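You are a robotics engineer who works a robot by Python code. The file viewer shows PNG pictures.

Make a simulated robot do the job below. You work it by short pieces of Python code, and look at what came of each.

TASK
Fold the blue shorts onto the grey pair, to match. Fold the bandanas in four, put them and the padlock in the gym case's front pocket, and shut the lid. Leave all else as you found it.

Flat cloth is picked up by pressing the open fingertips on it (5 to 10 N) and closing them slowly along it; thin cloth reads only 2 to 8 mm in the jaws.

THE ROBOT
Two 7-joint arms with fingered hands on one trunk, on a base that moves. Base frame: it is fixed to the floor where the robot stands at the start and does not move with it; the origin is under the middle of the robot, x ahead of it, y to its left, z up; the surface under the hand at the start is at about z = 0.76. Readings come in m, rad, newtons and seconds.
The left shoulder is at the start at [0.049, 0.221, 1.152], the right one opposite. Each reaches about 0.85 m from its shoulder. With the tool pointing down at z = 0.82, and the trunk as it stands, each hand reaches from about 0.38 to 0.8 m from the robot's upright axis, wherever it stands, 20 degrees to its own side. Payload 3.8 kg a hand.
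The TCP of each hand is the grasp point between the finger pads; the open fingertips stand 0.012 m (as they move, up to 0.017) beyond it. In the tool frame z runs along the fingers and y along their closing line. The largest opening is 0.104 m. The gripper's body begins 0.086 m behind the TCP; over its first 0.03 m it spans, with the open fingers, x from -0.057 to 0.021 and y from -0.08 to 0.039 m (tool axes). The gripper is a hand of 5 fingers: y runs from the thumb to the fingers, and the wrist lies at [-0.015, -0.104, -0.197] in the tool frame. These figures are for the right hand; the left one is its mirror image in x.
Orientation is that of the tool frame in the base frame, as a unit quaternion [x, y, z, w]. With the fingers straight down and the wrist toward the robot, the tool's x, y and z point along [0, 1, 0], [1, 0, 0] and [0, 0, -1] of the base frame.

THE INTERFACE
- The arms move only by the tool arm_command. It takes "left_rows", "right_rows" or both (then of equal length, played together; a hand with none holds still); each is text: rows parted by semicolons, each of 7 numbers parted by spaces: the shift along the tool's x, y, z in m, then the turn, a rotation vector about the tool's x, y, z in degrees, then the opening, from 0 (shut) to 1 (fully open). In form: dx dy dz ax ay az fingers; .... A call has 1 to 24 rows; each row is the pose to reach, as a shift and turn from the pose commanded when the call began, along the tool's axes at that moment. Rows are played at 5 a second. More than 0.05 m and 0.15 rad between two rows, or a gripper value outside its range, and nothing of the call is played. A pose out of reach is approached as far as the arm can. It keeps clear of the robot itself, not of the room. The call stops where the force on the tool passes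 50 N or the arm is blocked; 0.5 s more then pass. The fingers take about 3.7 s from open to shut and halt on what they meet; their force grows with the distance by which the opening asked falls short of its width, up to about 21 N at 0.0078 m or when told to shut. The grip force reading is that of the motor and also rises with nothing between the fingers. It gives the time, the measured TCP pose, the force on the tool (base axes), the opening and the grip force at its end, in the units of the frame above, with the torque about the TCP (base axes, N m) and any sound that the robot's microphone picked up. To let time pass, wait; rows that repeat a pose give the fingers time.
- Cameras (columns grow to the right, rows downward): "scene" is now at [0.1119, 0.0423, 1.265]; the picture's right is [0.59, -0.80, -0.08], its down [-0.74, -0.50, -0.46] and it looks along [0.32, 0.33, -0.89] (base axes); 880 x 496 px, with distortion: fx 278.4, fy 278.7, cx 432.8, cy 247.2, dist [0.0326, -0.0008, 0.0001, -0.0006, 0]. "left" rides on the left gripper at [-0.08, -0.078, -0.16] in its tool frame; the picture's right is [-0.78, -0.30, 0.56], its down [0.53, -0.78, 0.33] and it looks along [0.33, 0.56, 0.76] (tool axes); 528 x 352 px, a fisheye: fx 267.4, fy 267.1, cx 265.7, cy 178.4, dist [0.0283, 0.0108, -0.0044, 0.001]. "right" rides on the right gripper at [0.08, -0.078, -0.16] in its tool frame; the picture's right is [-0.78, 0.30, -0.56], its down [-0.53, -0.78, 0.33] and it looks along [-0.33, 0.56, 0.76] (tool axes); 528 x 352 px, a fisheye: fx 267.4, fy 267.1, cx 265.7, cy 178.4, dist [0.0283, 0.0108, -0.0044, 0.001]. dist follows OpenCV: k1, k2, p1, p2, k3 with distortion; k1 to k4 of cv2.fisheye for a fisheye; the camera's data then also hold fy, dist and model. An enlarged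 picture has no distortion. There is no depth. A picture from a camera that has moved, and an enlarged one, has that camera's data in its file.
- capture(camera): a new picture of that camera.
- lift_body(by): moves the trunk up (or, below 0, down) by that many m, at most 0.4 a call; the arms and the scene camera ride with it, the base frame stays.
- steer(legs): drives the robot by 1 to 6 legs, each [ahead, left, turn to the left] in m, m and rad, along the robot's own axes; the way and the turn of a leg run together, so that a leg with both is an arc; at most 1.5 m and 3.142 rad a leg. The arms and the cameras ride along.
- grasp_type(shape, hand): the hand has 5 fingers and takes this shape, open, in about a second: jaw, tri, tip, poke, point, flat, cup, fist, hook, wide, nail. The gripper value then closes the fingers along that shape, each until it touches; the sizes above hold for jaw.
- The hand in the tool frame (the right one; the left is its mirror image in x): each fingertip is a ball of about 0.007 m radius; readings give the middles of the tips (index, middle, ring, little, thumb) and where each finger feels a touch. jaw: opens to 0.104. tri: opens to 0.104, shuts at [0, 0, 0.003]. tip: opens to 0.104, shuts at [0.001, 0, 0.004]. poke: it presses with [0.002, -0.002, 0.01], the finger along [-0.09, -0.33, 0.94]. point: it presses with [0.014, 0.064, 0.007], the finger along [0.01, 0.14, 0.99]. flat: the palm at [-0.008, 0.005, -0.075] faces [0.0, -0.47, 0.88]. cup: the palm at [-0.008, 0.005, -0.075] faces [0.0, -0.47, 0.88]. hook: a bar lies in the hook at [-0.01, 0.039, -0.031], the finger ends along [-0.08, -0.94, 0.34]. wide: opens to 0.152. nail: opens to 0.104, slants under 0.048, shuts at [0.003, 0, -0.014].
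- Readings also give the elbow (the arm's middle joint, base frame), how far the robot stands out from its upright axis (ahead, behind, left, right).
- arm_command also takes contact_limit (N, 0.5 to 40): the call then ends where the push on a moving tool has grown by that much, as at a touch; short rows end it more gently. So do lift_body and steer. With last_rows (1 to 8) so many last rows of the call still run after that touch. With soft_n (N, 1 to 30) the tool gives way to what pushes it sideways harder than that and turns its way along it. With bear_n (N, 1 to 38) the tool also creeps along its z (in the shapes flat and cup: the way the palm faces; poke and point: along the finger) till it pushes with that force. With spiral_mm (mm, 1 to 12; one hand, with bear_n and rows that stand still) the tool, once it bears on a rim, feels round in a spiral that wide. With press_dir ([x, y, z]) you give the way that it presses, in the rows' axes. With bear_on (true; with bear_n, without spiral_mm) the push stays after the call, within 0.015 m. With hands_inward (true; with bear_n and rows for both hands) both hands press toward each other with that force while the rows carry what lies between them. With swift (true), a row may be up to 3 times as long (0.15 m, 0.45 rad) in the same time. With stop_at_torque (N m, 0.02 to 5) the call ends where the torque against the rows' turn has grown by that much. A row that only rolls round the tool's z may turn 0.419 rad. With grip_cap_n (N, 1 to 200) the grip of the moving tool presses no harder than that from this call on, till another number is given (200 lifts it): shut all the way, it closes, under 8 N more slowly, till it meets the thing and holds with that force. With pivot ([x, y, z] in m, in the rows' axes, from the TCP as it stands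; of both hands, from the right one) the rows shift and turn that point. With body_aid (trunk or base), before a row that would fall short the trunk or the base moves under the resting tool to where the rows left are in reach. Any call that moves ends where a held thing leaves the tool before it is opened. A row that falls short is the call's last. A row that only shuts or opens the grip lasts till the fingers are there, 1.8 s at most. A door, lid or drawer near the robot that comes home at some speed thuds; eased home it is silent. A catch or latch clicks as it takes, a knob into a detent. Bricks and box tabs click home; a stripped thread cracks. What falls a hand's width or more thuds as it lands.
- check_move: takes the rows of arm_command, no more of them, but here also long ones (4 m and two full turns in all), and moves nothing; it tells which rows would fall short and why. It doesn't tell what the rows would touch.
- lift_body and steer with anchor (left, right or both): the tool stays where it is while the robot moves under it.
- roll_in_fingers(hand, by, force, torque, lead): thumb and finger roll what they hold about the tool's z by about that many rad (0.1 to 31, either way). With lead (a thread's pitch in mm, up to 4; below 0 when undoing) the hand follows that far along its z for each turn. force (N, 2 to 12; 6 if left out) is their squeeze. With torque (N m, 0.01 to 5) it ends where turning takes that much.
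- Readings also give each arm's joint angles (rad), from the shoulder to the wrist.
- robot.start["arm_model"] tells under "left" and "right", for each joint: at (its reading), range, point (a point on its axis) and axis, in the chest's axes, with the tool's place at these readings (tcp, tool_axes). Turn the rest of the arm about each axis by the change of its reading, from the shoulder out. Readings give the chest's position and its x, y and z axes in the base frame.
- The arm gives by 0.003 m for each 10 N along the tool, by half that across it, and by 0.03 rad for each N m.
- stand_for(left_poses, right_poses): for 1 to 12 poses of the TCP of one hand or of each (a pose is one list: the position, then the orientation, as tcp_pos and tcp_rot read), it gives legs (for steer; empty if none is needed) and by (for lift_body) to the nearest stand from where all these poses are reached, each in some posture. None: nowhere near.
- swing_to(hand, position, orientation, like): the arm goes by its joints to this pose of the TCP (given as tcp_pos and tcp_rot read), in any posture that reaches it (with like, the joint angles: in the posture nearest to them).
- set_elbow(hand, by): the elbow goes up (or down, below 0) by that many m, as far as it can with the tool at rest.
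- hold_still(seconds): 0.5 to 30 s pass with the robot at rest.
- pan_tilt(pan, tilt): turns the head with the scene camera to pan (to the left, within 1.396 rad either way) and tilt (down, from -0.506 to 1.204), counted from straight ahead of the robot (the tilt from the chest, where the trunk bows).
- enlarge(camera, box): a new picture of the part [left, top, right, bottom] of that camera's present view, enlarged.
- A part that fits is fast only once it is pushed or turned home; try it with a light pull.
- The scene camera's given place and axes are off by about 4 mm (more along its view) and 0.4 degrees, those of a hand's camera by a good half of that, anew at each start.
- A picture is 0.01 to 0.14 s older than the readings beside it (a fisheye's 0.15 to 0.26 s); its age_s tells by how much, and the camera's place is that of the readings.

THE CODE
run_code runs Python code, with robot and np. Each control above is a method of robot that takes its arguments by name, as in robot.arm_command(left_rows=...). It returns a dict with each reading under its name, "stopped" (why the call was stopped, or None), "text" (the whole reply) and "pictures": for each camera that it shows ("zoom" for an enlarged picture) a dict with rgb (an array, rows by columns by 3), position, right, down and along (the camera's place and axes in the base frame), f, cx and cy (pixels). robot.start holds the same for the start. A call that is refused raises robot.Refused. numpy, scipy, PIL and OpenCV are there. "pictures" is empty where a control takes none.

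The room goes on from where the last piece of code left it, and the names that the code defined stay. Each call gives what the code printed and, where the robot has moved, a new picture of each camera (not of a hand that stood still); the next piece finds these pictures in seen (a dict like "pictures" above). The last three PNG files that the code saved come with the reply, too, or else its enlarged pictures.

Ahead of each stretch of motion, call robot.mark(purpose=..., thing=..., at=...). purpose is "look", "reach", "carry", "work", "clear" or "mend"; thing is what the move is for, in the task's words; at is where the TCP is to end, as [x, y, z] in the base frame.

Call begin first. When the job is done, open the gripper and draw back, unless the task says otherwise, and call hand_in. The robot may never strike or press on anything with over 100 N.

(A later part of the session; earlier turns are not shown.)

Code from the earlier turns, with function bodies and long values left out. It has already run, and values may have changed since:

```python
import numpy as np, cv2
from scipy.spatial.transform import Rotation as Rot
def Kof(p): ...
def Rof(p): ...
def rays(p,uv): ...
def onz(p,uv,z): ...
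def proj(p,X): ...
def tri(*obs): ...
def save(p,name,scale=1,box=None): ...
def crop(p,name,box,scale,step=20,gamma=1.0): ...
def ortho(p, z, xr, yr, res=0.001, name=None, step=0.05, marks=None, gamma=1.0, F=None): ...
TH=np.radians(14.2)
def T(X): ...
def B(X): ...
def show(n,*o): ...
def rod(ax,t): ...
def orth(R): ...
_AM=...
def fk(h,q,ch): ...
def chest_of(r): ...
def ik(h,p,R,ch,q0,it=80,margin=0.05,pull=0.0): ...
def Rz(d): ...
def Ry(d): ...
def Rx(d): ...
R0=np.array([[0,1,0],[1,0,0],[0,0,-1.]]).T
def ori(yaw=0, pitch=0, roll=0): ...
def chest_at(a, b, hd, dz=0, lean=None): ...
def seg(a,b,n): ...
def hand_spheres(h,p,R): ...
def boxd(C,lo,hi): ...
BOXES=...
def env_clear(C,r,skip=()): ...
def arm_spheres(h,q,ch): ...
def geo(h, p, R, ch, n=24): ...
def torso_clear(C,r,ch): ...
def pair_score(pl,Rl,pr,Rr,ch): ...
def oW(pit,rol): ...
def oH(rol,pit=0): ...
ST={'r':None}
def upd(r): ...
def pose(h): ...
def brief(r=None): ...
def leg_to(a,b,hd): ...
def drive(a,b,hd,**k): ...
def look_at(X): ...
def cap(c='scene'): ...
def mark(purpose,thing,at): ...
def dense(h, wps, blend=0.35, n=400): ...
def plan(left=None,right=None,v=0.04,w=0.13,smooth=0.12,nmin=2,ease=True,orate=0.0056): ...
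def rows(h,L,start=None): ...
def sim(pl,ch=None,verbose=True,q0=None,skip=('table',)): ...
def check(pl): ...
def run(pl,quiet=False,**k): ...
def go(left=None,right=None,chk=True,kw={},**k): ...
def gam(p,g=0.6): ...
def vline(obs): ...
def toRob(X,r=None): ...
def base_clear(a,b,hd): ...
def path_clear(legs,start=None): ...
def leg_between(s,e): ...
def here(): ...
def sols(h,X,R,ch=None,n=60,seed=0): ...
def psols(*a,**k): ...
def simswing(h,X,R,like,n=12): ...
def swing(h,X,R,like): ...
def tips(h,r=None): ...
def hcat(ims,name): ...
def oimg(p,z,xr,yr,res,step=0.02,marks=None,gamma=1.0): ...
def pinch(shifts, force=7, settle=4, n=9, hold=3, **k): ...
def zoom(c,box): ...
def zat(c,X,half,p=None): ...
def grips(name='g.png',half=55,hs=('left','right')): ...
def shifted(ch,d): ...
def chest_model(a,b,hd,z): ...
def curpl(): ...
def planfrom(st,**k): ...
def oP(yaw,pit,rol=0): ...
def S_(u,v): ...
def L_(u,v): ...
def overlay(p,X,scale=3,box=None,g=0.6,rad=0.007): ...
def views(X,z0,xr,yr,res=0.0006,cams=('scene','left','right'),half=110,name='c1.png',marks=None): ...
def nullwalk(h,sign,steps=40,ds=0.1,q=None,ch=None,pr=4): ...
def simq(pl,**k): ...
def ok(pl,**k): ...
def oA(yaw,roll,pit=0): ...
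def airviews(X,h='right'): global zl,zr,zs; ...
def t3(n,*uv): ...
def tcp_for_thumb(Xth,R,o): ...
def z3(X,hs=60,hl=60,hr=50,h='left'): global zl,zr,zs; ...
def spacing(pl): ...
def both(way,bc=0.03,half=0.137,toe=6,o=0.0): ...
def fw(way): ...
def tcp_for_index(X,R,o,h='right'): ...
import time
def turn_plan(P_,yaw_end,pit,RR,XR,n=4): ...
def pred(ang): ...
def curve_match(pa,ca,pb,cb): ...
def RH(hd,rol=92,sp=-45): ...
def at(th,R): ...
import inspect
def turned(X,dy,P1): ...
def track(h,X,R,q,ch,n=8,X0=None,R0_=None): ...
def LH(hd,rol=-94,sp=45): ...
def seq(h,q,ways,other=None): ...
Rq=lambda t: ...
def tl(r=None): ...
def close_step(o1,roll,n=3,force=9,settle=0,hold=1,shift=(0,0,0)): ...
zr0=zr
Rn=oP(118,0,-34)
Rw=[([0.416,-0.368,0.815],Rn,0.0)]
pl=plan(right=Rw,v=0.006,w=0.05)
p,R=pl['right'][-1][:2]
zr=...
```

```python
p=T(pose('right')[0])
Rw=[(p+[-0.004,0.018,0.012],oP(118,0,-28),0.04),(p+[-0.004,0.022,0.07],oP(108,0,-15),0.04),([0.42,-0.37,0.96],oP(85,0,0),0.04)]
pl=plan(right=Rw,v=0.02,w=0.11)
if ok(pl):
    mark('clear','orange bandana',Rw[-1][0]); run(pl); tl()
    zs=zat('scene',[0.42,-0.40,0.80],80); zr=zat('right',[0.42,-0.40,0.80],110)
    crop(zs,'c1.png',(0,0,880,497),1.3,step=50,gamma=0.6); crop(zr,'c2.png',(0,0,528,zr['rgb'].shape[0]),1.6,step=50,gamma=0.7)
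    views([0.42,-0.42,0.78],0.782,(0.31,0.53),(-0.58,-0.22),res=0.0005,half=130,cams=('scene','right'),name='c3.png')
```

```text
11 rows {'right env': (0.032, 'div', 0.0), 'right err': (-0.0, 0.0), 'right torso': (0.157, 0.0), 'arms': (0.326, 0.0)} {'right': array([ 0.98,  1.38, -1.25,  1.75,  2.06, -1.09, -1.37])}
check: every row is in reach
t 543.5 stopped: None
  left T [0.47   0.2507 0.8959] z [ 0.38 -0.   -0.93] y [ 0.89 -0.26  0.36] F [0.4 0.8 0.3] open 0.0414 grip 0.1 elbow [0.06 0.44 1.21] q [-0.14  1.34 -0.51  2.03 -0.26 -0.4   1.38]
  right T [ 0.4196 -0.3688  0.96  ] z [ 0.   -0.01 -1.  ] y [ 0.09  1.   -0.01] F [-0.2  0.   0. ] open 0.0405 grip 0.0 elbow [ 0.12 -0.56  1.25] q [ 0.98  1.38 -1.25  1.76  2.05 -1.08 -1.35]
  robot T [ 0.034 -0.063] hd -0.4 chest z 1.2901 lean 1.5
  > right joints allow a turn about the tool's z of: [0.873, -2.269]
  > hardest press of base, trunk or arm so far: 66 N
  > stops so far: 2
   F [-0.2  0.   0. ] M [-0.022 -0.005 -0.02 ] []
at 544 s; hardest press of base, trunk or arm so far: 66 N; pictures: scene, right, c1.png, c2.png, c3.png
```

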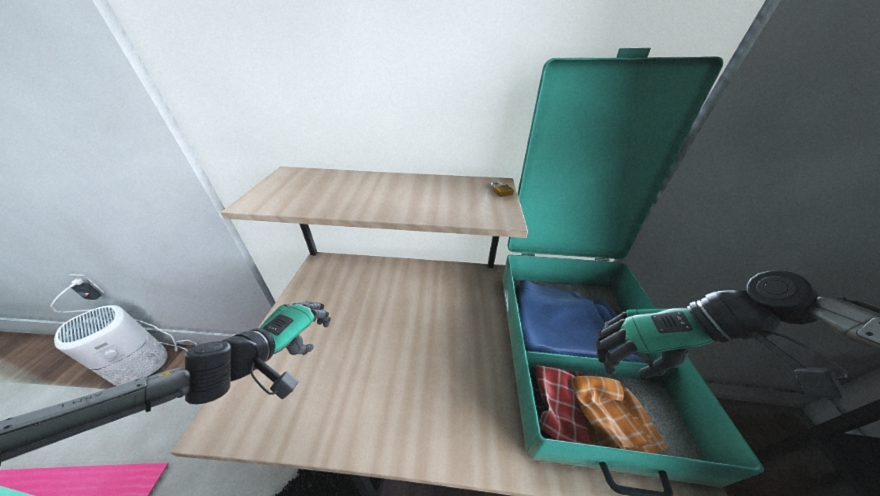

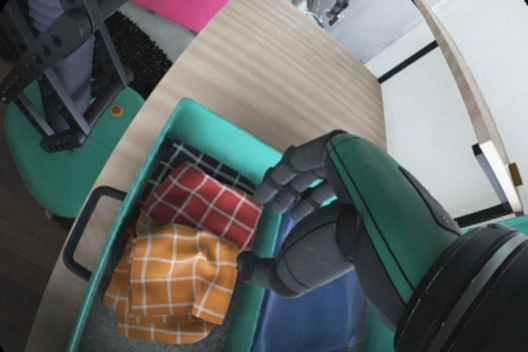

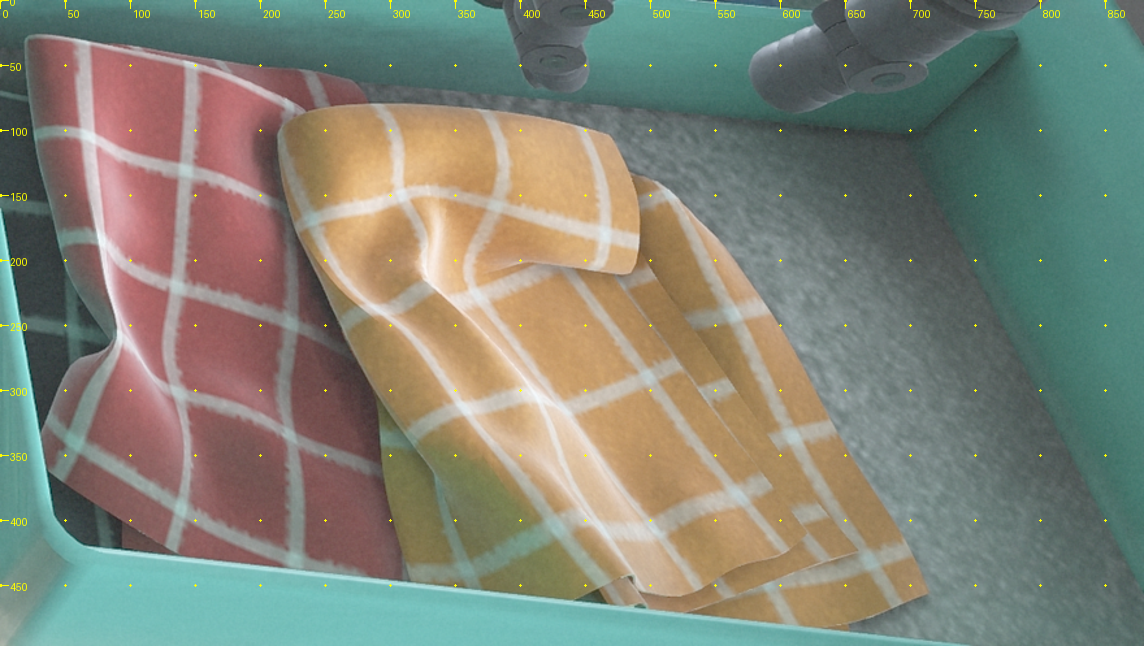

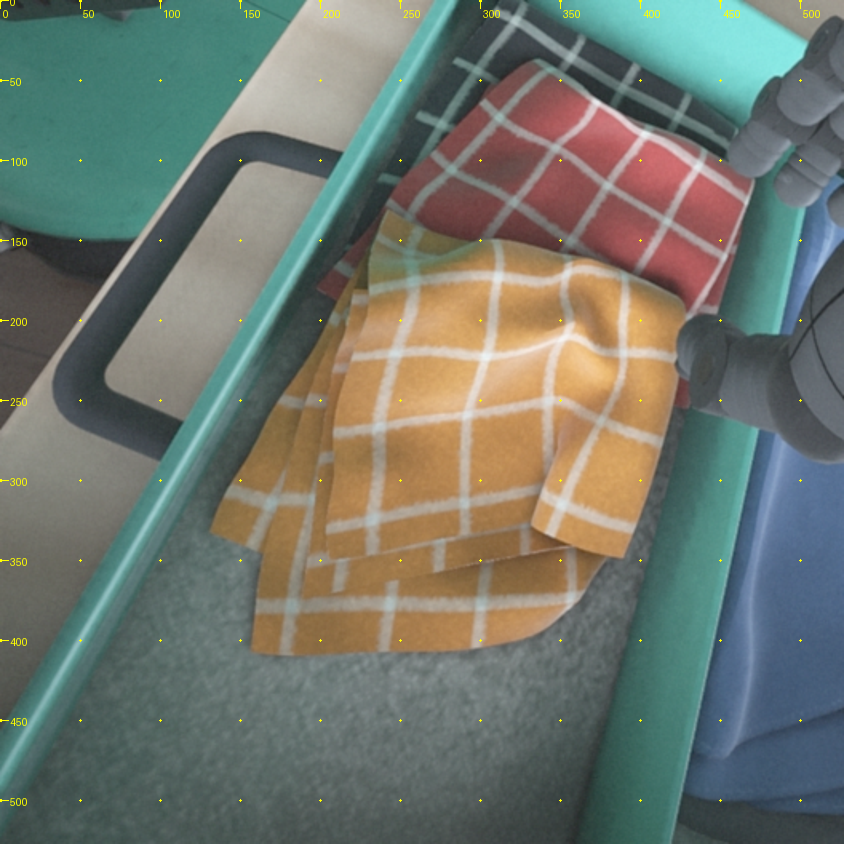

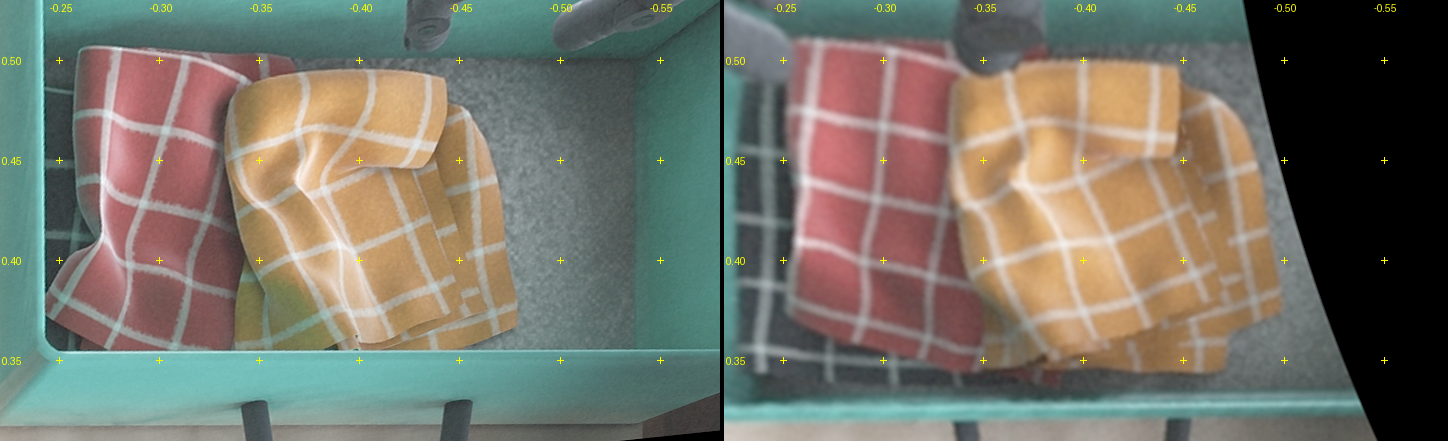

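```python
zr0=zr; zr=dict(zr0); zr['position']=np.array(zr0['position'])+B([-0.004,0.014,0])
t3('3rd l9xl1',(640,428),None,(183,378)); t3('3rd l9xl3',(566,238),None,(300,377))
t3('top l9xl1',(560,381),None,(234,325)); t3('top l9xl2',(495,292),None,(291,315))
t3('top l6xl1',(428,405),None,(257,180)); t3('top l6xl2',(357,315),None,(310,174)); t3('top l7xl4',(305,148),None,(389,221)); t3('top l9xl4',(462,178),None,(349,313))
t3('red',(140,131),None,(431,137)); t3('red',(133,220),None,(384,112))
pp=zat('scene',[0.81,-0.155,1.10],22); crop(pp,'c1.png',(0,0,880,497),1.3,step=50,gamma=0.8)
views([0.81,-0.15,1.10],1.092,(0.74,0.90),(-0.23,-0.07),res=0.0003,half=30,cams=('scene',),name='c2.png')
```

```text
3rd l9xl1 [ 0.3822 -0.4739  0.7543] [0.0014, 0.0014]
3rd l9xl3 [ 0.4396 -0.4593  0.7811] [0.0004, 0.0004]
top l9xl1 [ 0.3924 -0.4424  0.7674] [0.0007, 0.0007]
top l9xl2 [ 0.4222 -0.4296  0.7696] [0.0014, 0.0014]
top l6xl1 [ 0.3617 -0.3667  0.8129] [0.0002, 0.0002]
top l6xl2 [ 0.389  -0.352   0.8129] [0.0004, 0.0004]
top l7xl4 [ 0.4557 -0.3587  0.8002] [0.0004, 0.0004]
top l9xl4 [ 0.4518 -0.4195  0.7952] [0.0001, 0.0001]
red [ 0.4582 -0.2921  0.8079] [0.006, 0.006]
red [ 0.4235 -0.2849  0.7968] [0.0019, 0.0019]
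at 544 s; hardest press of base, trunk or arm so far: 66 N; pictures: c1.png, c2.png
```

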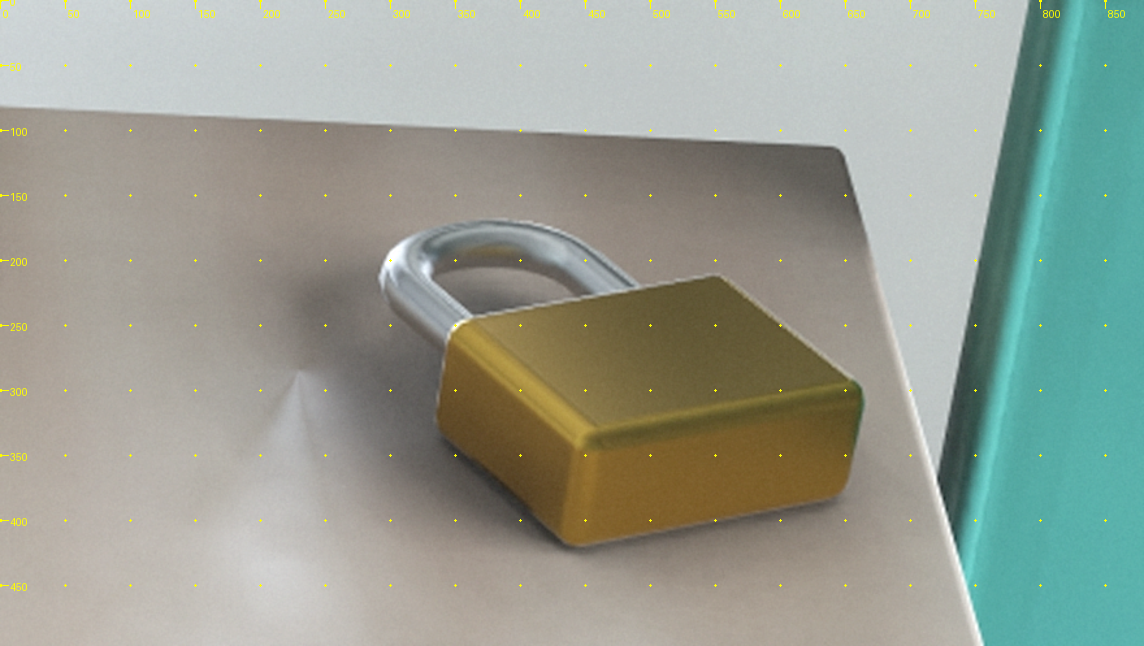

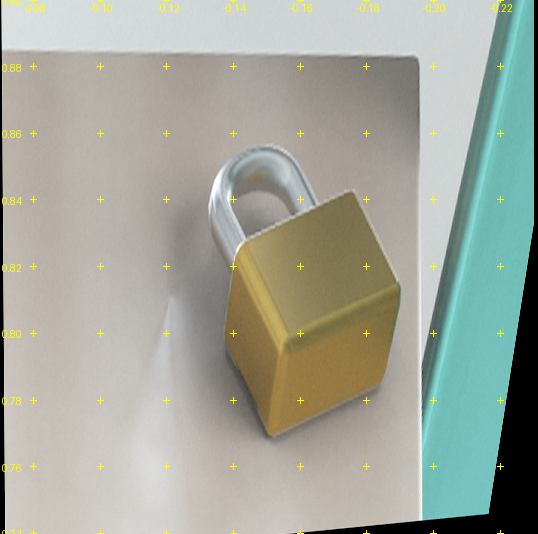

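```python
ch=chest_of(ST['r']); qr=np.array(ST['r']['right_joint angles'])
print({k:np.round(v,3).tolist() for k,v in BOXES.items()} if isinstance(BOXES,dict) else BOXES)
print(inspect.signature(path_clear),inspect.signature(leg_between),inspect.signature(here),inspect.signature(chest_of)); print(ch)
f=fk('right',qr,ch); print([T(x).round(3).tolist() for x in f[2]])
def Rpad(yaw,pit,hd=None):
    hd=yaw-90 if hd is None else hd
    return Rz(np.degrees(TH))@Rz(hd)@Ry(-pit)@Rz(yaw-hd)@R0
for yaw,pit in ((110,20),(110,35),(110,50),(100,20),(100,35),(100,50)):
    R=Rpad(yaw,pit); X=[0.795,-0.172,1.104]
    print(yaw,pit,'z',T(R[:,2]).round(2),'wrist',(X+T(R@[-0.015,-0.104,-0.197])).round(3))
    for o_ in sols('right',X,R,n=16)[:2]: print('  ',o_[0].round(2),'elbow',o_[1].round(2),'env',round(o_[2][0],3),o_[2][1],'torso',round(o_[3],3),'margin',round(o_[4],2))
print(robot.start['text'][:1500] if 'text' in robot.start else '')
```

```text
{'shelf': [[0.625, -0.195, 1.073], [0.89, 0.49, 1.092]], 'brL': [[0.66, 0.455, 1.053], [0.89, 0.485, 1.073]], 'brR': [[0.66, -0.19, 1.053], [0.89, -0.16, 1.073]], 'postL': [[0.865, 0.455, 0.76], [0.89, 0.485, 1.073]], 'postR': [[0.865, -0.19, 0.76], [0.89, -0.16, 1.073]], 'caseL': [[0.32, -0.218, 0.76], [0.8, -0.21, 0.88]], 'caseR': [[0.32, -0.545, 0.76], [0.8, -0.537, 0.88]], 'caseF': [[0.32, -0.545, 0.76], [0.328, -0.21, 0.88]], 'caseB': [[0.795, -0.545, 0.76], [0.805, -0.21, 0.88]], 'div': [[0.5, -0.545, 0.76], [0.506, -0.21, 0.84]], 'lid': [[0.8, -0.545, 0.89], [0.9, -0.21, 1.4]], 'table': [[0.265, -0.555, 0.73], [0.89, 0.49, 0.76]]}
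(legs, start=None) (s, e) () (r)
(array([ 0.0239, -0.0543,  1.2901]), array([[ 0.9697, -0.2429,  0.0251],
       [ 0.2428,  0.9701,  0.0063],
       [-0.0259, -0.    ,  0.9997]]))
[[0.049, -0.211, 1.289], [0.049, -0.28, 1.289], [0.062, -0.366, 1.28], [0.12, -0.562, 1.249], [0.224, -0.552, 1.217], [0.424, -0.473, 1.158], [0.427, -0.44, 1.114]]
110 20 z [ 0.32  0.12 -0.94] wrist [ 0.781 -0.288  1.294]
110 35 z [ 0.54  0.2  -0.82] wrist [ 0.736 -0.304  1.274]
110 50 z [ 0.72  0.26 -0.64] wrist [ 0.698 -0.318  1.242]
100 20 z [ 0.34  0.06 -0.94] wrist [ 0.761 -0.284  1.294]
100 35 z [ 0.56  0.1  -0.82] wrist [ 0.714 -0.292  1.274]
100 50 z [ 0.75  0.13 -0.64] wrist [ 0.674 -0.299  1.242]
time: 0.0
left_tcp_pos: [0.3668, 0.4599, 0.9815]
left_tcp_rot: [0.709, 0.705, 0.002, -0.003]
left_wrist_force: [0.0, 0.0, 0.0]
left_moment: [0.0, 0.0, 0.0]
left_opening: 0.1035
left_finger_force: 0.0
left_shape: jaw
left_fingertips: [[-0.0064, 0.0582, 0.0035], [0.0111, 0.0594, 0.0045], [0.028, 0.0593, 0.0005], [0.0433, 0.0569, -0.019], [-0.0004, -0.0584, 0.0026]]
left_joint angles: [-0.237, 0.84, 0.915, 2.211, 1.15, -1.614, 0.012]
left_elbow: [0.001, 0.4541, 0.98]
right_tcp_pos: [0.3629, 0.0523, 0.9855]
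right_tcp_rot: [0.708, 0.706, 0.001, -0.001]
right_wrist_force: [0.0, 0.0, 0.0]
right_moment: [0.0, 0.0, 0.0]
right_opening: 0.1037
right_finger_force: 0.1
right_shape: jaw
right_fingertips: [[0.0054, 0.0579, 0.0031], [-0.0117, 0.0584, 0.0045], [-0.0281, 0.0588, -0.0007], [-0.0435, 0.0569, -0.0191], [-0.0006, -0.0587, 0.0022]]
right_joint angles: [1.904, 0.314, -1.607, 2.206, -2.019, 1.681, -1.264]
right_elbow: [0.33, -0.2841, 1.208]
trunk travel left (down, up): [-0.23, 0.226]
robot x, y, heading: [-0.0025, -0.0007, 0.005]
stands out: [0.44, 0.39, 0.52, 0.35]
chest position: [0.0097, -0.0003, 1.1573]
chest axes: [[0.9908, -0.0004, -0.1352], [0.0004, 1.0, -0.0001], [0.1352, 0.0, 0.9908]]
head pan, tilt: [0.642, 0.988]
at 544 s; hardest press of base, trunk or arm so far: 66 N; pictures: none, as the robot has not moved
```

```python
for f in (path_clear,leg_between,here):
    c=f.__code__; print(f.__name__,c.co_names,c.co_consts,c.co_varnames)
print(here())
for k in [k for k in globals() if k.isupper() and len(k)>2 and k not in ('BOXES',)]:
    v=globals()[k]
    if isinstance(v,(list,tuple,np.ndarray)) and np.size(v)<60 if not isinstance(v,(list,tuple)) else len(v)<20: 
        try: print(k,np.round(v,3).tolist())
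        except Exception: pass
def Q(X,R): return [float(v) for v in B(X)]+[float(v) for v in Rot.from_matrix(R).as_quat()]
for yaw,pit in ((105,30),(105,45),(105,60)):
    r=robot.stand_for(right_poses=[Q([0.795,-0.172,1.104],Rpad(yaw,pit))]); print(yaw,pit,r['text'][:300])
```

```text
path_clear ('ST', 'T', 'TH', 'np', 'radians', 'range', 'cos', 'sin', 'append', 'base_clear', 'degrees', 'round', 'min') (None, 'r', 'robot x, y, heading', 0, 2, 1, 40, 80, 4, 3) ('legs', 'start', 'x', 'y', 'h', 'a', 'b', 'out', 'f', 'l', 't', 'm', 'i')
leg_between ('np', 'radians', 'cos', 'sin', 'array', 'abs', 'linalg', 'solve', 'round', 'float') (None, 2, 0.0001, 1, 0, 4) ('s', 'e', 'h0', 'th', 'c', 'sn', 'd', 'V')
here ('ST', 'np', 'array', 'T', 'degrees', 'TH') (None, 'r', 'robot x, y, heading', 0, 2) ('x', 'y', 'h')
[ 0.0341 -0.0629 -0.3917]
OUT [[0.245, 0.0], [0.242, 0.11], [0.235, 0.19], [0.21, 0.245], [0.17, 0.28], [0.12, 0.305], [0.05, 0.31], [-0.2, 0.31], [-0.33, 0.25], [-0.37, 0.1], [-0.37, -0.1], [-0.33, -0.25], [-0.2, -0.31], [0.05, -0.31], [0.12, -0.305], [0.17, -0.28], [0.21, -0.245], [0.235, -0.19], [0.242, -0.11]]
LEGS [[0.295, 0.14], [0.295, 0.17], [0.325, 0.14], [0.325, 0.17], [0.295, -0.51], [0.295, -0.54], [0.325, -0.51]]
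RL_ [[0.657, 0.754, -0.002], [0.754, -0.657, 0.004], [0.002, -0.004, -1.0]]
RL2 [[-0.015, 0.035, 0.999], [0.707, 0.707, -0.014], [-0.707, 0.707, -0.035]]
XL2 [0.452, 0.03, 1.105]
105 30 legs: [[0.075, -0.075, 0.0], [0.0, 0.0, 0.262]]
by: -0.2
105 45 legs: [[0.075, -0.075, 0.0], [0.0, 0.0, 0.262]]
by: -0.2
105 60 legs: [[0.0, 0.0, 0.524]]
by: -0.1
at 544 s; hardest press of base, trunk or arm so far: 66 N; pictures: scene
```

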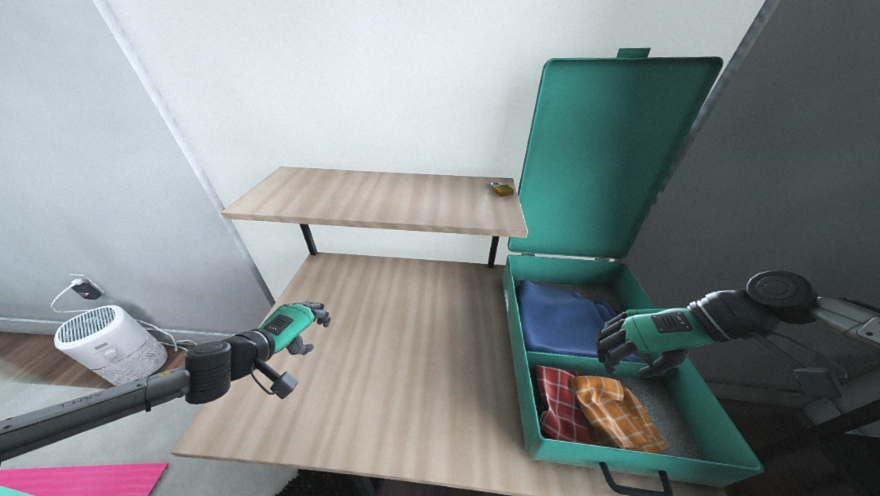

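```python
p1=zat('scene',[0.89,-0.38,1.36],105); p2=zat('scene',[0.83,-0.22,1.10],50); p3=zat('scene',[0.81,-0.38,0.90],85); p4=zat('scene',[0.31,-0.39,0.84],110)
crop(p1,'c1.png',(0,0,880,497),1.3,step=50,gamma=0.6)
hcat([gam(p2,0.7),gam(p3,0.6)],'c2.png'); crop(p4,'c3.png',(0,0,880,p4['rgb'].shape[0]),1.3,step=50,gamma=0.7)
```

```text
at 544 s; hardest press of base, trunk or arm so far: 66 N; pictures: c1.png, c2.png, c3.png
```

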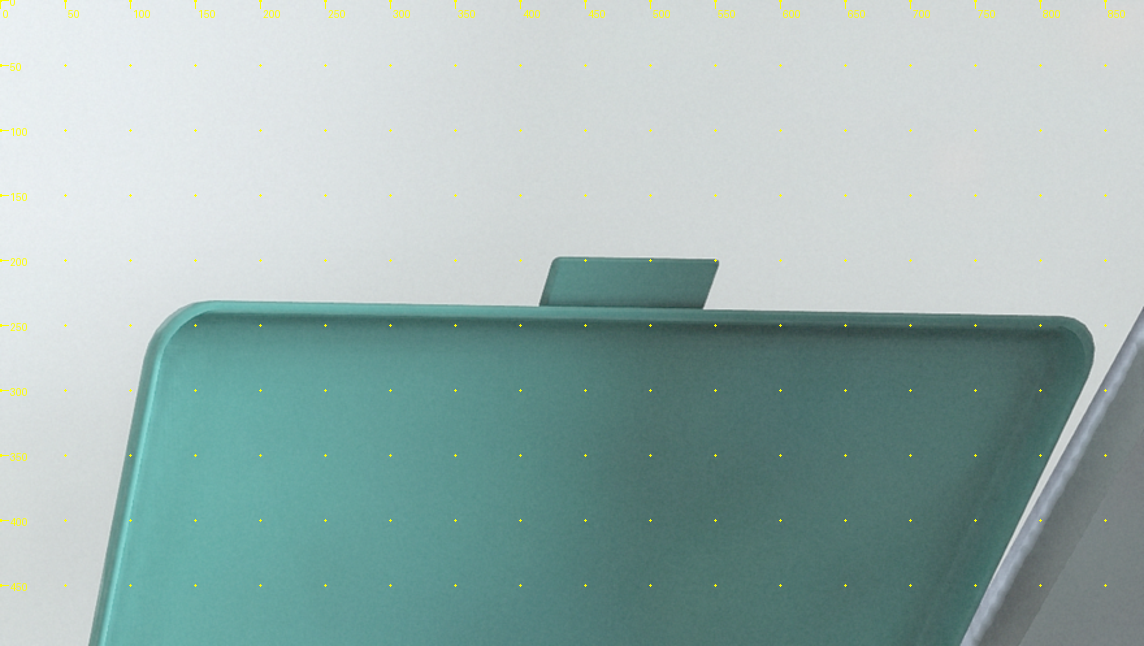

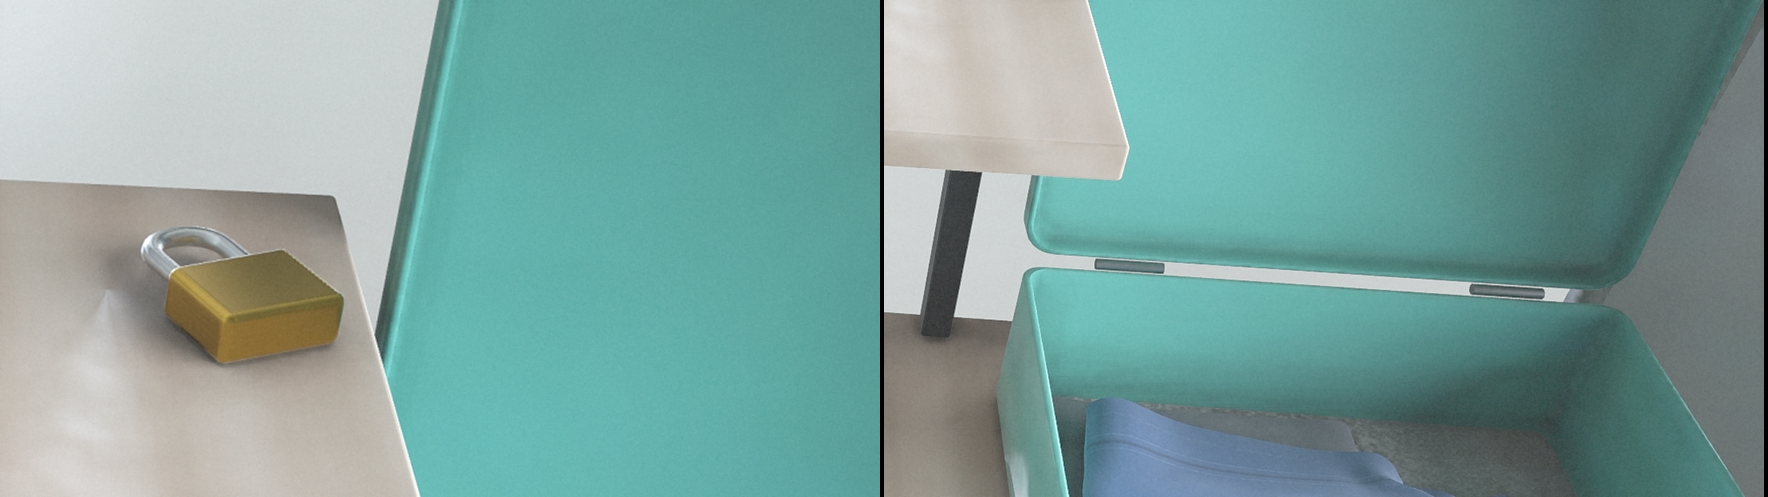

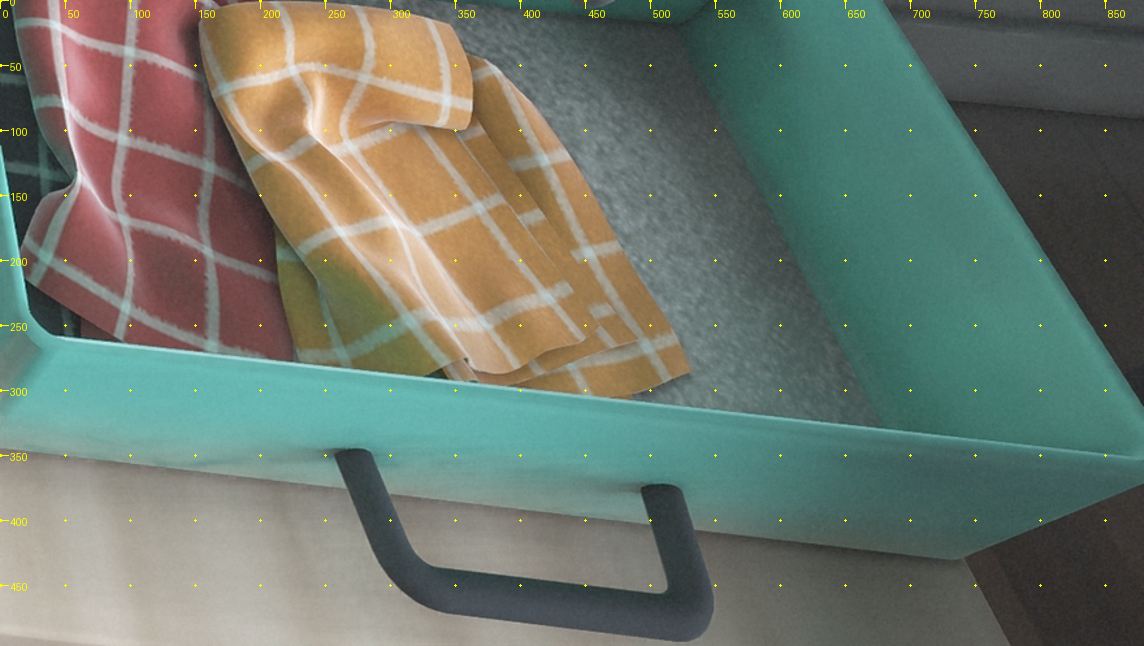

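```python
S_old=cap('scene'); Sz_old=p1
def vchest(a,b,hd,dz=0.0):
    h0=here(); c0,A0=chest_of(ST['r']); Rd=Rz(hd-h0[2])
    base0=B([h0[0],h0[1],0]); base1=B([a,b,0])
    return (base1+Rd@(c0-base0)+[0,0,dz],Rd@A0)
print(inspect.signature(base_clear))
for st in ((0.085,-0.15,22),(0.10,-0.16,25),(0.11,-0.17,20),(0.10,-0.17,30)):
    leg=leg_between(here(),st); print(st,leg,path_clear([leg]))
    vc=vchest(*st); print('   shoulder',T(fk('right',qr,vc)[2][1]).round(3))
    for yaw,pit in ((108,20),(108,30),(108,40)):
        R=Rpad(yaw,pit); X=[0.795,-0.172,1.104]
        so=sols('right',X,R,vc,n=14); so=[s for s in so if s[0][5]<0 or True]
        for o_ in so[:2]: print('  ',yaw,pit,o_[0].round(2),'elbow',o_[1].round(2),'env',round(o_[2][0],3),o_[2][1],'torso',round(o_[3],3),'margin',round(o_[4],2))
```

```text
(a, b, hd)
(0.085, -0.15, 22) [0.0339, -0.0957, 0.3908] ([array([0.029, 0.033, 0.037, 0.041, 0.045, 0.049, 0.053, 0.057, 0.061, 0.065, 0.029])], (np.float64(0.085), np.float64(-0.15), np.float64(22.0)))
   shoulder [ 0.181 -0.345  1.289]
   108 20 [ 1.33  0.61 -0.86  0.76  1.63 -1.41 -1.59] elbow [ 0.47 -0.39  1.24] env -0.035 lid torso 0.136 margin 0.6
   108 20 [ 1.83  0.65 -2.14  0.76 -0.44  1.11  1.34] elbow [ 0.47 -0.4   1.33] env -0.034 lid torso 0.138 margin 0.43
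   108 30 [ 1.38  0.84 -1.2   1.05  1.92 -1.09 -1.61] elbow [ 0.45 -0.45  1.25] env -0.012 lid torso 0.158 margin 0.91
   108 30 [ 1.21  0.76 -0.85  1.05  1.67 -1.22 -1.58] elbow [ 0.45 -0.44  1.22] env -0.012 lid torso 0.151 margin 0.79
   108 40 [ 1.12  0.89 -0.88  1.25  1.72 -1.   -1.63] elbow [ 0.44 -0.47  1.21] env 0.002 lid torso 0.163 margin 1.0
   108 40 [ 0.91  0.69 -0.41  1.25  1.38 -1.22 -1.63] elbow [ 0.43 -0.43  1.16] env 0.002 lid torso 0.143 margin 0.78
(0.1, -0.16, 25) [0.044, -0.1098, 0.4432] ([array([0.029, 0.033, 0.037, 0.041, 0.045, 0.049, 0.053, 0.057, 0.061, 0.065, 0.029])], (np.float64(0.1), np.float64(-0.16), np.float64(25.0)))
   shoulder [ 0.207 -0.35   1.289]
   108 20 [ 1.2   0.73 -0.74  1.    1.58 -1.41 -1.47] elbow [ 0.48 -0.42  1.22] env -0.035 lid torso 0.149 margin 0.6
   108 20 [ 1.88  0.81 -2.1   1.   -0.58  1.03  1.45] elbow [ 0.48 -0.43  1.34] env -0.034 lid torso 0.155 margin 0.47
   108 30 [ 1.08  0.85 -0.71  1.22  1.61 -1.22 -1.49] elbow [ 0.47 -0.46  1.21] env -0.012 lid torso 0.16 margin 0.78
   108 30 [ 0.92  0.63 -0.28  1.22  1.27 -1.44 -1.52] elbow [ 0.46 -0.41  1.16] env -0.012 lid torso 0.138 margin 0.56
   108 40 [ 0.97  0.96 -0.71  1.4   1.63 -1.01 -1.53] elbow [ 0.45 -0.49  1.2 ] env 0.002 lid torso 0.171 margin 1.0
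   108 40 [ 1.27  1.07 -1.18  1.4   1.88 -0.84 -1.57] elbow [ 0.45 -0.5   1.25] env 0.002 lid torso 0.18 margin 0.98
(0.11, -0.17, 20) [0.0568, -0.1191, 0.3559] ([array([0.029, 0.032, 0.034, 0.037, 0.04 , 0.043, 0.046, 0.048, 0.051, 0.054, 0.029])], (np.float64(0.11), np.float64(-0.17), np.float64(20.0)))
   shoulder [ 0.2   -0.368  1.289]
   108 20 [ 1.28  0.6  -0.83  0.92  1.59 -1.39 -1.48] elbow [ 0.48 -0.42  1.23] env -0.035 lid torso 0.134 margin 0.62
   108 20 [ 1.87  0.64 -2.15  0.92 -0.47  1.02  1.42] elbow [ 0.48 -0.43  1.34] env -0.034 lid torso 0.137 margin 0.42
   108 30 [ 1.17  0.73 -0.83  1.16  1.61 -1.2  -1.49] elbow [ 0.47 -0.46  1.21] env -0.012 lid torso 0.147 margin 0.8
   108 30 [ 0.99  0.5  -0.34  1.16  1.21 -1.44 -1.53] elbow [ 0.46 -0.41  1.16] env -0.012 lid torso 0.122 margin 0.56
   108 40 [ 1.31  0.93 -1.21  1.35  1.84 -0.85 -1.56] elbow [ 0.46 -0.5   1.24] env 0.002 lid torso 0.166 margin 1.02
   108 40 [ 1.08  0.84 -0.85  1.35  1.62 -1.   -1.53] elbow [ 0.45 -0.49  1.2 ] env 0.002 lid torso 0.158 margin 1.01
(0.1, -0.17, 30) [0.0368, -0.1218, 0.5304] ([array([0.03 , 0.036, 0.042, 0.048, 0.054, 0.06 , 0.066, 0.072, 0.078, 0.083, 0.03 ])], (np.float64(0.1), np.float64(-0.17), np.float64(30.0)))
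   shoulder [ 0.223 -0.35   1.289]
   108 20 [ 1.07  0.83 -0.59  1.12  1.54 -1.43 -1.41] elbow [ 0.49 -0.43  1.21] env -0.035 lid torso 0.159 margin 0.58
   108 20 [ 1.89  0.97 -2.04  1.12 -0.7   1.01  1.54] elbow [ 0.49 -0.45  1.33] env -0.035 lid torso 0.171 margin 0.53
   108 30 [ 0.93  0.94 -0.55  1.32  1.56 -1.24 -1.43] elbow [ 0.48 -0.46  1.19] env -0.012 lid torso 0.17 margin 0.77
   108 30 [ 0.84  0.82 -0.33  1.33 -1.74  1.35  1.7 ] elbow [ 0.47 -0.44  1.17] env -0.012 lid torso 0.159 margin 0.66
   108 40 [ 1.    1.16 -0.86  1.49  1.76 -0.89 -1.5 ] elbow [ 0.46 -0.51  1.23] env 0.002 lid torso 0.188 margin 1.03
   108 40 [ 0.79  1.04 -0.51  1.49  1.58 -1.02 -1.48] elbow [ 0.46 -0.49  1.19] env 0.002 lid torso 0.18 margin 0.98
at 544 s; hardest press of base, trunk or arm so far: 66 N; pictures: none, as the robot has not moved
```

```python
HG=np.array([0.807,0.885]); RT=0.497; NT=0.012
def tabpos(th,r=RT,n=NT,b=-0.39):
    t=np.radians(th); u=np.array([-np.cos(t),np.sin(t)]); nn=np.array([np.sin(t),np.cos(t)]); p=HG+r*u+n*nn; return np.array([p[0],b,p[1]])
def Rlid(th,mis,psi):
    # ideal pitch 90-th; psi: turn in the lid's plane (hand comes from the right); mis: extra pitch about the hinge direction
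    return Rz(np.degrees(TH))@Ry(-mis)@Ry(-(90-th))@Rx(psi)@R0
print(tabpos(98),tabpos(0))
BOX_lid=BOXES.pop('lid')
def arc(vc,q0,mis0,mis1,psi0,psi1,pr=True):
    q=np.array(q0,float); worst=9
    for th in np.linspace(98,0,15):
        t=1-th/98; R=Rlid(th,mis0+(mis1-mis0)*t,psi0+(psi1-psi0)*t); X=tabpos(th)
        q,e=ik('right',B(X),R,vc,q); sp=arm_spheres('right',q,vc); m=_AM['right']['rng']; mg=np.minimum(q-m[:,0],m[:,1]-q).min()
        if pr and (round(th)%14==0): print('   ',round(th),X.round(3),q.round(2),'err %.4f'%e,'mg %.2f'%mg,'torso %.3f'%torso_clear(*sp,vc),'elb',T(fk('right',q,vc)[2][3]).round(2),'wr',T(fk('right',q,vc)[2][5]).round(2))
for st,dz in (((0.09,-0.155,24),0.0),((0.09,-0.155,24),0.09)):
  vc=vchest(*st,dz)
  for m0,m1,p0,p1_ in ((35,-25,0,30),(35,-30,10,10)):
    so=sols('right',tabpos(98),Rlid(98,m0,p0),vc,n=20); so=[s for s in so if s[0][5]<0]
    print(st,dz,m0,m1,p0,p1_,len(so))
    if so: arc(vc,so[0][0],m0,m1,p0,p1_)
```

```text
[ 0.8881 -0.39    1.3755] [ 0.31  -0.39   0.897]
(0.09, -0.155, 24) 0.0 35 -25 0 30 6
    98 [ 0.888 -0.39   1.375] [ 1.45  0.86 -0.46  1.11  0.57 -1.27  0.23] err 0.0000 mg 0.74 torso 0.165 elb [ 0.46 -0.46  1.29] wr [ 0.71 -0.4   1.5 ]
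    84 [ 0.767 -0.39   1.381] [ 0.94  1.25 -0.15  1.78  0.82 -1.33  0.56] err 0.0000 mg 0.67 torso 0.199 elb [ 0.39 -0.56  1.25] wr [ 0.57 -0.42  1.49]
    70 [ 0.648 -0.39   1.356] [ 0.23  1.01  0.71  2.29  0.81 -1.51  0.54] err 0.0000 mg 0.22 torso 0.188 elb [ 0.34 -0.56  1.16] wr [ 0.45 -0.43  1.44]
    56 [ 0.539 -0.39   1.304] [-0.07  0.77  1.18  2.46  1.13 -1.49  0.36] err 0.0597 mg 0.05 torso 0.167 elb [ 0.28 -0.55  1.1 ] wr [ 0.38 -0.49  1.41]
    42 [ 0.446 -0.39   1.226] [-1.1   0.11  1.44  2.46  2.39 -0.69 -0.84] err 0.1108 mg 0.05 torso 0.070 elb [-0.02 -0.51  1.16] wr [ 0.29 -0.59  1.25]
    28 [ 0.374 -0.39   1.129] [-1.1  -0.35  1.03  2.46  2.53 -0.9  -1.5 ] err 0.0725 mg 0.05 torso -0.012 elb [-0.07 -0.38  1.15] wr [ 0.22 -0.54  1.11]
    14 [ 0.328 -0.39   1.017] [-1.1  -0.35  0.74  2.09  2.68 -1.17 -2.  ] err 0.0559 mg 0.05 torso -0.016 elb [-0.06 -0.37  1.15] wr [ 0.17 -0.53  0.98]
    0 [ 0.31  -0.39   0.897] [-1.01 -0.32  0.62  1.71  2.71 -1.4  -2.27] err 0.0001 mg 0.08 torso -0.013 elb [-0.05 -0.37  1.12] wr [ 0.12 -0.5   0.87]
(0.09, -0.155, 24) 0.0 35 -30 10 10 6
    98 [ 0.888 -0.39   1.375] [ 1.44  0.91 -0.44  1.07  0.77 -1.21  0.22] err 0.0000 mg 0.80 torso 0.170 elb [ 0.46 -0.47  1.29] wr [ 0.71 -0.44  1.5 ]
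    84 [ 0.767 -0.39   1.381] [ 0.91  1.35 -0.16  1.75  0.98 -1.22  0.6 ] err 0.0001 mg 0.76 torso 0.204 elb [ 0.38 -0.58  1.27] wr [ 0.58 -0.44  1.49]
    70 [ 0.648 -0.39   1.356] [ 0.25  1.02  0.71  2.27  0.85 -1.52  0.54] err 0.0000 mg 0.24 torso 0.188 elb [ 0.35 -0.56  1.16] wr [ 0.45 -0.44  1.45]
    56 [ 0.539 -0.39   1.304] [-0.15  0.87  1.21  2.46  1.12 -1.5   0.45] err 0.0597 mg 0.05 torso 0.178 elb [ 0.27 -0.57  1.12] wr [ 0.38 -0.48  1.42]
    42 [ 0.446 -0.39   1.226] [-1.1   0.18  1.55  2.46  2.19 -0.7  -0.6 ] err 0.1303 mg 0.05 torso 0.082 elb [-0.01 -0.52  1.17] wr [ 0.3  -0.59  1.28]
    28 [ 0.374 -0.39   1.129] [-1.1  -0.35  1.01  2.46  2.47 -0.79 -1.57] err 0.1067 mg 0.05 torso -0.012 elb [-0.07 -0.38  1.15] wr [ 0.22 -0.54  1.11]
    14 [ 0.328 -0.39   1.017] [-1.1  -0.35  0.74  2.46  2.29 -0.61 -1.71] err 0.1246 mg 0.05 torso -0.016 elb [-0.06 -0.37  1.15] wr [ 0.23 -0.49  1.07]
    0 [ 0.31  -0.39   0.897] [-1.1  -0.35  0.52  1.82  2.81 -1.14 -2.54] err 0.0404 mg 0.05 torso -0.019 elb [-0.06 -0.37  1.15] wr [ 0.11 -0.47  0.89]
(0.09, -0.155, 24) 0.09 35 -25 0 30 8
    98 [ 0.888 -0.39   1.375] [ 1.11  0.94 -0.34  1.3   0.58 -1.16  0.33] err 0.0000 mg 0.85 torso 0.172 elb [ 0.44 -0.48  1.32] wr [ 0.71 -0.4   1.5 ]
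    84 [ 0.767 -0.39   1.381] [ 0.23  1.32  0.29  1.93  0.77 -1.12  0.71] err 0.0000 mg 0.58 torso 0.204 elb [ 0.35 -0.59  1.32] wr [ 0.57 -0.42  1.49]
    70 [ 0.648 -0.39   1.356] [-0.14  0.8   0.82  2.42  0.69 -1.28  0.51] err 0.0000 mg 0.10 torso 0.168 elb [ 0.28 -0.56  1.19] wr [ 0.45 -0.43  1.44]
    56 [ 0.539 -0.39   1.304] [ 0.45  0.01  1.18  2.46  0.82 -1.77 -0.43] err 0.0762 mg 0.05 torso 0.051 elb [ 0.33 -0.32  1.12] wr [ 0.39 -0.52  1.37]
    42 [ 0.446 -0.39   1.226] [ 0.51 -0.35  1.92  2.46  1.4  -1.96 -0.92] err 0.0796 mg 0.05 torso -0.019 elb [ 0.28 -0.23  1.12] wr [ 0.26 -0.54  1.22]
    28 [ 0.374 -0.39   1.129] [ 0.29 -0.35  2.05  2.46  1.66 -1.96 -0.85] err 0.0983 mg 0.05 torso -0.043 elb [ 0.22 -0.25  1.1 ] wr [ 0.2  -0.56  1.22]
    14 [ 0.328 -0.39   1.017] [-0.06 -0.35  1.81  1.58  1.85 -1.96 -1.59] err 0.1002 mg 0.05 torso -0.040 elb [ 0.13 -0.29  1.1 ] wr [ 0.17 -0.59  0.97]
    0 [ 0.31  -0.39   0.897] [-0.62 -0.34  0.93  1.26  2.42 -1.65 -2.25] err 0.0002 mg 0.06 torso -0.040 elb [ 0.02 -0.34  1.14] wr [ 0.12 -0.5   0.87]
(0.09, -0.155, 24) 0.09 35 -30 10 10 6
    98 [ 0.888 -0.39   1.375] [ 1.07  0.97 -0.27  1.26  0.77 -1.09  0.29] err 0.0000 mg 0.92 torso 0.176 elb [ 0.44 -0.49  1.32] wr [ 0.71 -0.44  1.5 ]
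    84 [ 0.767 -0.39   1.381] [ 0.16  1.29  0.39  1.9   0.88 -1.06  0.67] err 0.0000 mg 0.61 torso 0.204 elb [ 0.34 -0.59  1.31] wr [ 0.58 -0.44  1.49]
    70 [ 0.648 -0.39   1.356] [-0.15  0.82  0.84  2.4   0.74 -1.29  0.52] err 0.0000 mg 0.11 torso 0.171 elb [ 0.28 -0.56  1.2 ] wr [ 0.45 -0.44  1.45]
    56 [ 0.539 -0.39   1.304] [ 0.31  0.14  1.09  2.46  0.82 -1.69 -0.27] err 0.0809 mg 0.05 torso 0.073 elb [ 0.31 -0.37  1.11] wr [ 0.4  -0.51  1.39]
    42 [ 0.446 -0.39   1.226] [ 0.57 -0.35  1.96  2.46  1.31 -1.96 -1.04] err 0.1018 mg 0.05 torso -0.012 elb [ 0.29 -0.22  1.13] wr [ 0.26 -0.54  1.21]
    28 [ 0.374 -0.39   1.129] [ 0.4  -0.35  2.17  2.46  1.54 -1.96 -1.03] err 0.1056 mg 0.05 torso -0.037 elb [ 0.24 -0.24  1.11] wr [ 0.19 -0.55  1.21]
    14 [ 0.328 -0.39   1.017] [ 0.48 -0.35  2.38  1.88  1.43 -1.96 -1.68] err 0.1190 mg 0.05 torso -0.031 elb [ 0.25 -0.23  1.12] wr [ 0.16 -0.53  1.01]
    0 [ 0.31  -0.39   0.897] [ 0.06 -0.35  2.08  1.1   1.63 -1.96 -2.24] err 0.0659 mg 0.05 torso -0.043 elb [ 0.16 -0.28  1.1 ] wr [ 0.11 -0.49  0.84]
at 544 s; hardest press of base, trunk or arm so far: 66 N; pictures: none, as the robot has not moved
```

```python
import itertools
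def arc2(vc,q0,misf,psif,ths=np.linspace(98,0,15)):
    q=np.array(q0,float); E_=0; MG=9; TC=9; out=[]
    for th in ths:
        R=Rlid(th,misf(th),psif(th)); X=tabpos(th)
        q,e=ik('right',B(X),R,vc,q,it=40); m=_AM['right']['rng']; mg=np.minimum(q-m[:,0],m[:,1]-q).min(); tc=torso_clear(*arm_spheres('right',q,vc),vc)
        E_=max(E_,e); MG=min(MG,mg); TC=min(TC,tc); out.append((round(th),q.round(2),round(e,4),round(tc,3)))
        if e>0.01: break
    return E_,MG,TC,out
t0=time.time(); res=[]
for st in ((0.05,-0.105,22),(0.07,-0.105,25)):
  for dz in (0.09,0.0):
    vc=vchest(*st,dz)
    q0,e=ik('right',B(tabpos(98)),Rlid(98,40,0),vc,[1.2,0.9,-0.9,1.0,0.8,-1.1,0.3])
    if e>0.002: print(st,dz,'start not reached',e); continue
    for mm,me,pm in itertools.product((-35,-10),(-35,),(20,40,55)):
        misf=lambda th: np.interp(th,[0,50,98],[me,mm,40]); psif=lambda th: np.interp(th,[0,55,98],[pm,pm,0])
        r_=arc2(vc,q0,misf,psif); print(st,dz,mm,me,pm,'err %.3f mg %.2f torso %.3f'%r_[:3],'last',r_[3][-1][:2])
print(time.time()-t0)
```

```text
(0.05, -0.105, 22) 0.09 -35 -35 20 err 0.030 mg 0.05 torso 0.150 last (42, array([ 1.75,  2.52, -1.62,  2.46,  1.59, -0.79,  0.37]))
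(0.05, -0.105, 22) 0.09 -35 -35 40 err 0.021 mg 0.05 torso 0.150 last (42, array([ 1.25,  2.52, -1.61,  2.33,  2.81, -0.44, -0.6 ]))
(0.05, -0.105, 22) 0.09 -35 -35 55 err 0.011 mg 0.05 torso 0.150 last (42, array([ 1.53,  2.52, -1.81,  2.21,  2.81, -0.66, -0.57]))
(0.05, -0.105, 22) 0.09 -10 -35 20 err 0.028 mg 0.05 torso 0.150 last (49, array([ 1.45,  2.52, -1.53,  2.46,  1.62, -0.24,  0.33]))
(0.05, -0.105, 22) 0.09 -10 -35 40 err 0.011 mg 0.05 torso 0.150 last (49, array([ 1.54,  2.52, -1.7 ,  2.32,  2.81, -0.37, -0.78]))
(0.05, -0.105, 22) 0.09 -10 -35 55 err 0.043 mg 0.05 torso 0.149 last (42, array([ 1.86,  2.52, -2.  ,  2.12,  2.81, -0.73, -0.89]))
(0.05, -0.105, 22) 0.0 -35 -35 20 err 0.012 mg 0.05 torso 0.150 last (42, array([ 1.75,  2.52, -1.26,  2.46,  1.83, -1.  ,  0.43]))
(0.05, -0.105, 22) 0.0 -35 -35 40 err 0.014 mg 0.05 torso 0.150 last (42, array([ 2.06,  2.52, -1.5 ,  2.36,  1.95, -1.08,  0.38]))
(0.05, -0.105, 22) 0.0 -35 -35 55 err 0.025 mg 0.05 torso 0.150 last (42, array([ 1.88,  2.52, -1.59,  2.23,  2.31, -0.88,  0.13]))
(0.05, -0.105, 22) 0.0 -10 -35 20 err 0.012 mg 0.05 torso 0.150 last (49, array([ 1.73,  2.52, -1.28,  2.46,  1.73, -0.68,  0.39]))
(0.05, -0.105, 22) 0.0 -10 -35 40 err 0.074 mg 0.05 torso 0.150 last (42, array([ 1.58,  2.52, -1.52,  2.34,  2.39, -0.39, -0.23]))
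(0.05, -0.105, 22) 0.0 -10 -35 55 err 0.042 mg 0.05 torso 0.150 last (42, array([ 1.79,  2.52, -1.71,  2.19,  2.81, -0.73, -0.63]))
(0.07, -0.105, 25) 0.09 -35 -35 20 err 0.062 mg 0.05 torso 0.150 last (42, array([ 2.1 ,  2.52, -1.67,  2.46,  1.49, -1.17,  0.43]))
(0.07, -0.105, 25) 0.09 -35 -35 40 err 0.016 mg 0.05 torso 0.150 last (49, array([ 1.99,  2.52, -1.62,  2.29,  1.88, -1.03,  0.37]))
(0.07, -0.105, 25) 0.09 -35 -35 55 err 0.010 mg 0.05 torso 0.150 last (49, array([ 1.4 ,  2.52, -1.59,  2.18,  2.81, -0.71, -0.32]))
(0.07, -0.105, 25) 0.09 -10 -35 20 err 0.014 mg 0.05 torso 0.150 last (56, array([ 2.1 ,  2.52, -1.65,  2.46,  1.4 , -0.83,  0.4 ]))
(0.07, -0.105, 25) 0.09 -10 -35 40 err 0.011 mg 0.05 torso 0.150 last (56, array([ 1.56,  2.52, -1.57,  2.28,  2.59, -0.41, -0.46]))
(0.07, -0.105, 25) 0.09 -10 -35 55 err 0.039 mg 0.05 torso 0.150 last (49, array([ 1.77,  2.52, -1.83,  2.12,  2.81, -0.71, -0.71]))
(0.07, -0.105, 25) 0.0 -35 -35 20 err 0.023 mg 0.05 torso 0.150 last (42, array([ 2.49,  2.52, -1.47,  2.46,  1.62, -1.61,  0.44]))
(0.07, -0.105, 25) 0.0 -35 -35 40 err 0.038 mg 0.05 torso 0.149 last (42, array([ 2.8 ,  2.52, -1.61,  2.37,  1.67, -1.73,  0.57]))
(0.07, -0.105, 25) 0.0 -35 -35 55 err 0.061 mg 0.05 torso 0.150 last (42, array([ 2.39,  2.52, -1.6 ,  2.22,  1.95, -1.3 ,  0.49]))
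(0.07, -0.105, 25) 0.0 -10 -35 20 err 0.023 mg 0.05 torso 0.149 last (49, array([ 2.67,  2.52, -1.57,  2.46,  1.48, -1.45,  0.33]))
(0.07, -0.105, 25) 0.0 -10 -35 40 err 0.033 mg 0.05 torso 0.150 last (49, array([ 2.64,  2.52, -1.61,  2.35,  1.69, -1.31,  0.37]))
(0.07, -0.105, 25) 0.0 -10 -35 55 err 0.035 mg 0.05 torso 0.150 last (49, array([ 1.95,  2.52, -1.6 ,  2.16,  2.51, -0.79, -0.21]))
0.3642137050628662
at 544 s; hardest press of base, trunk or arm so far: 66 N; pictures: none, as the robot has not moved
```

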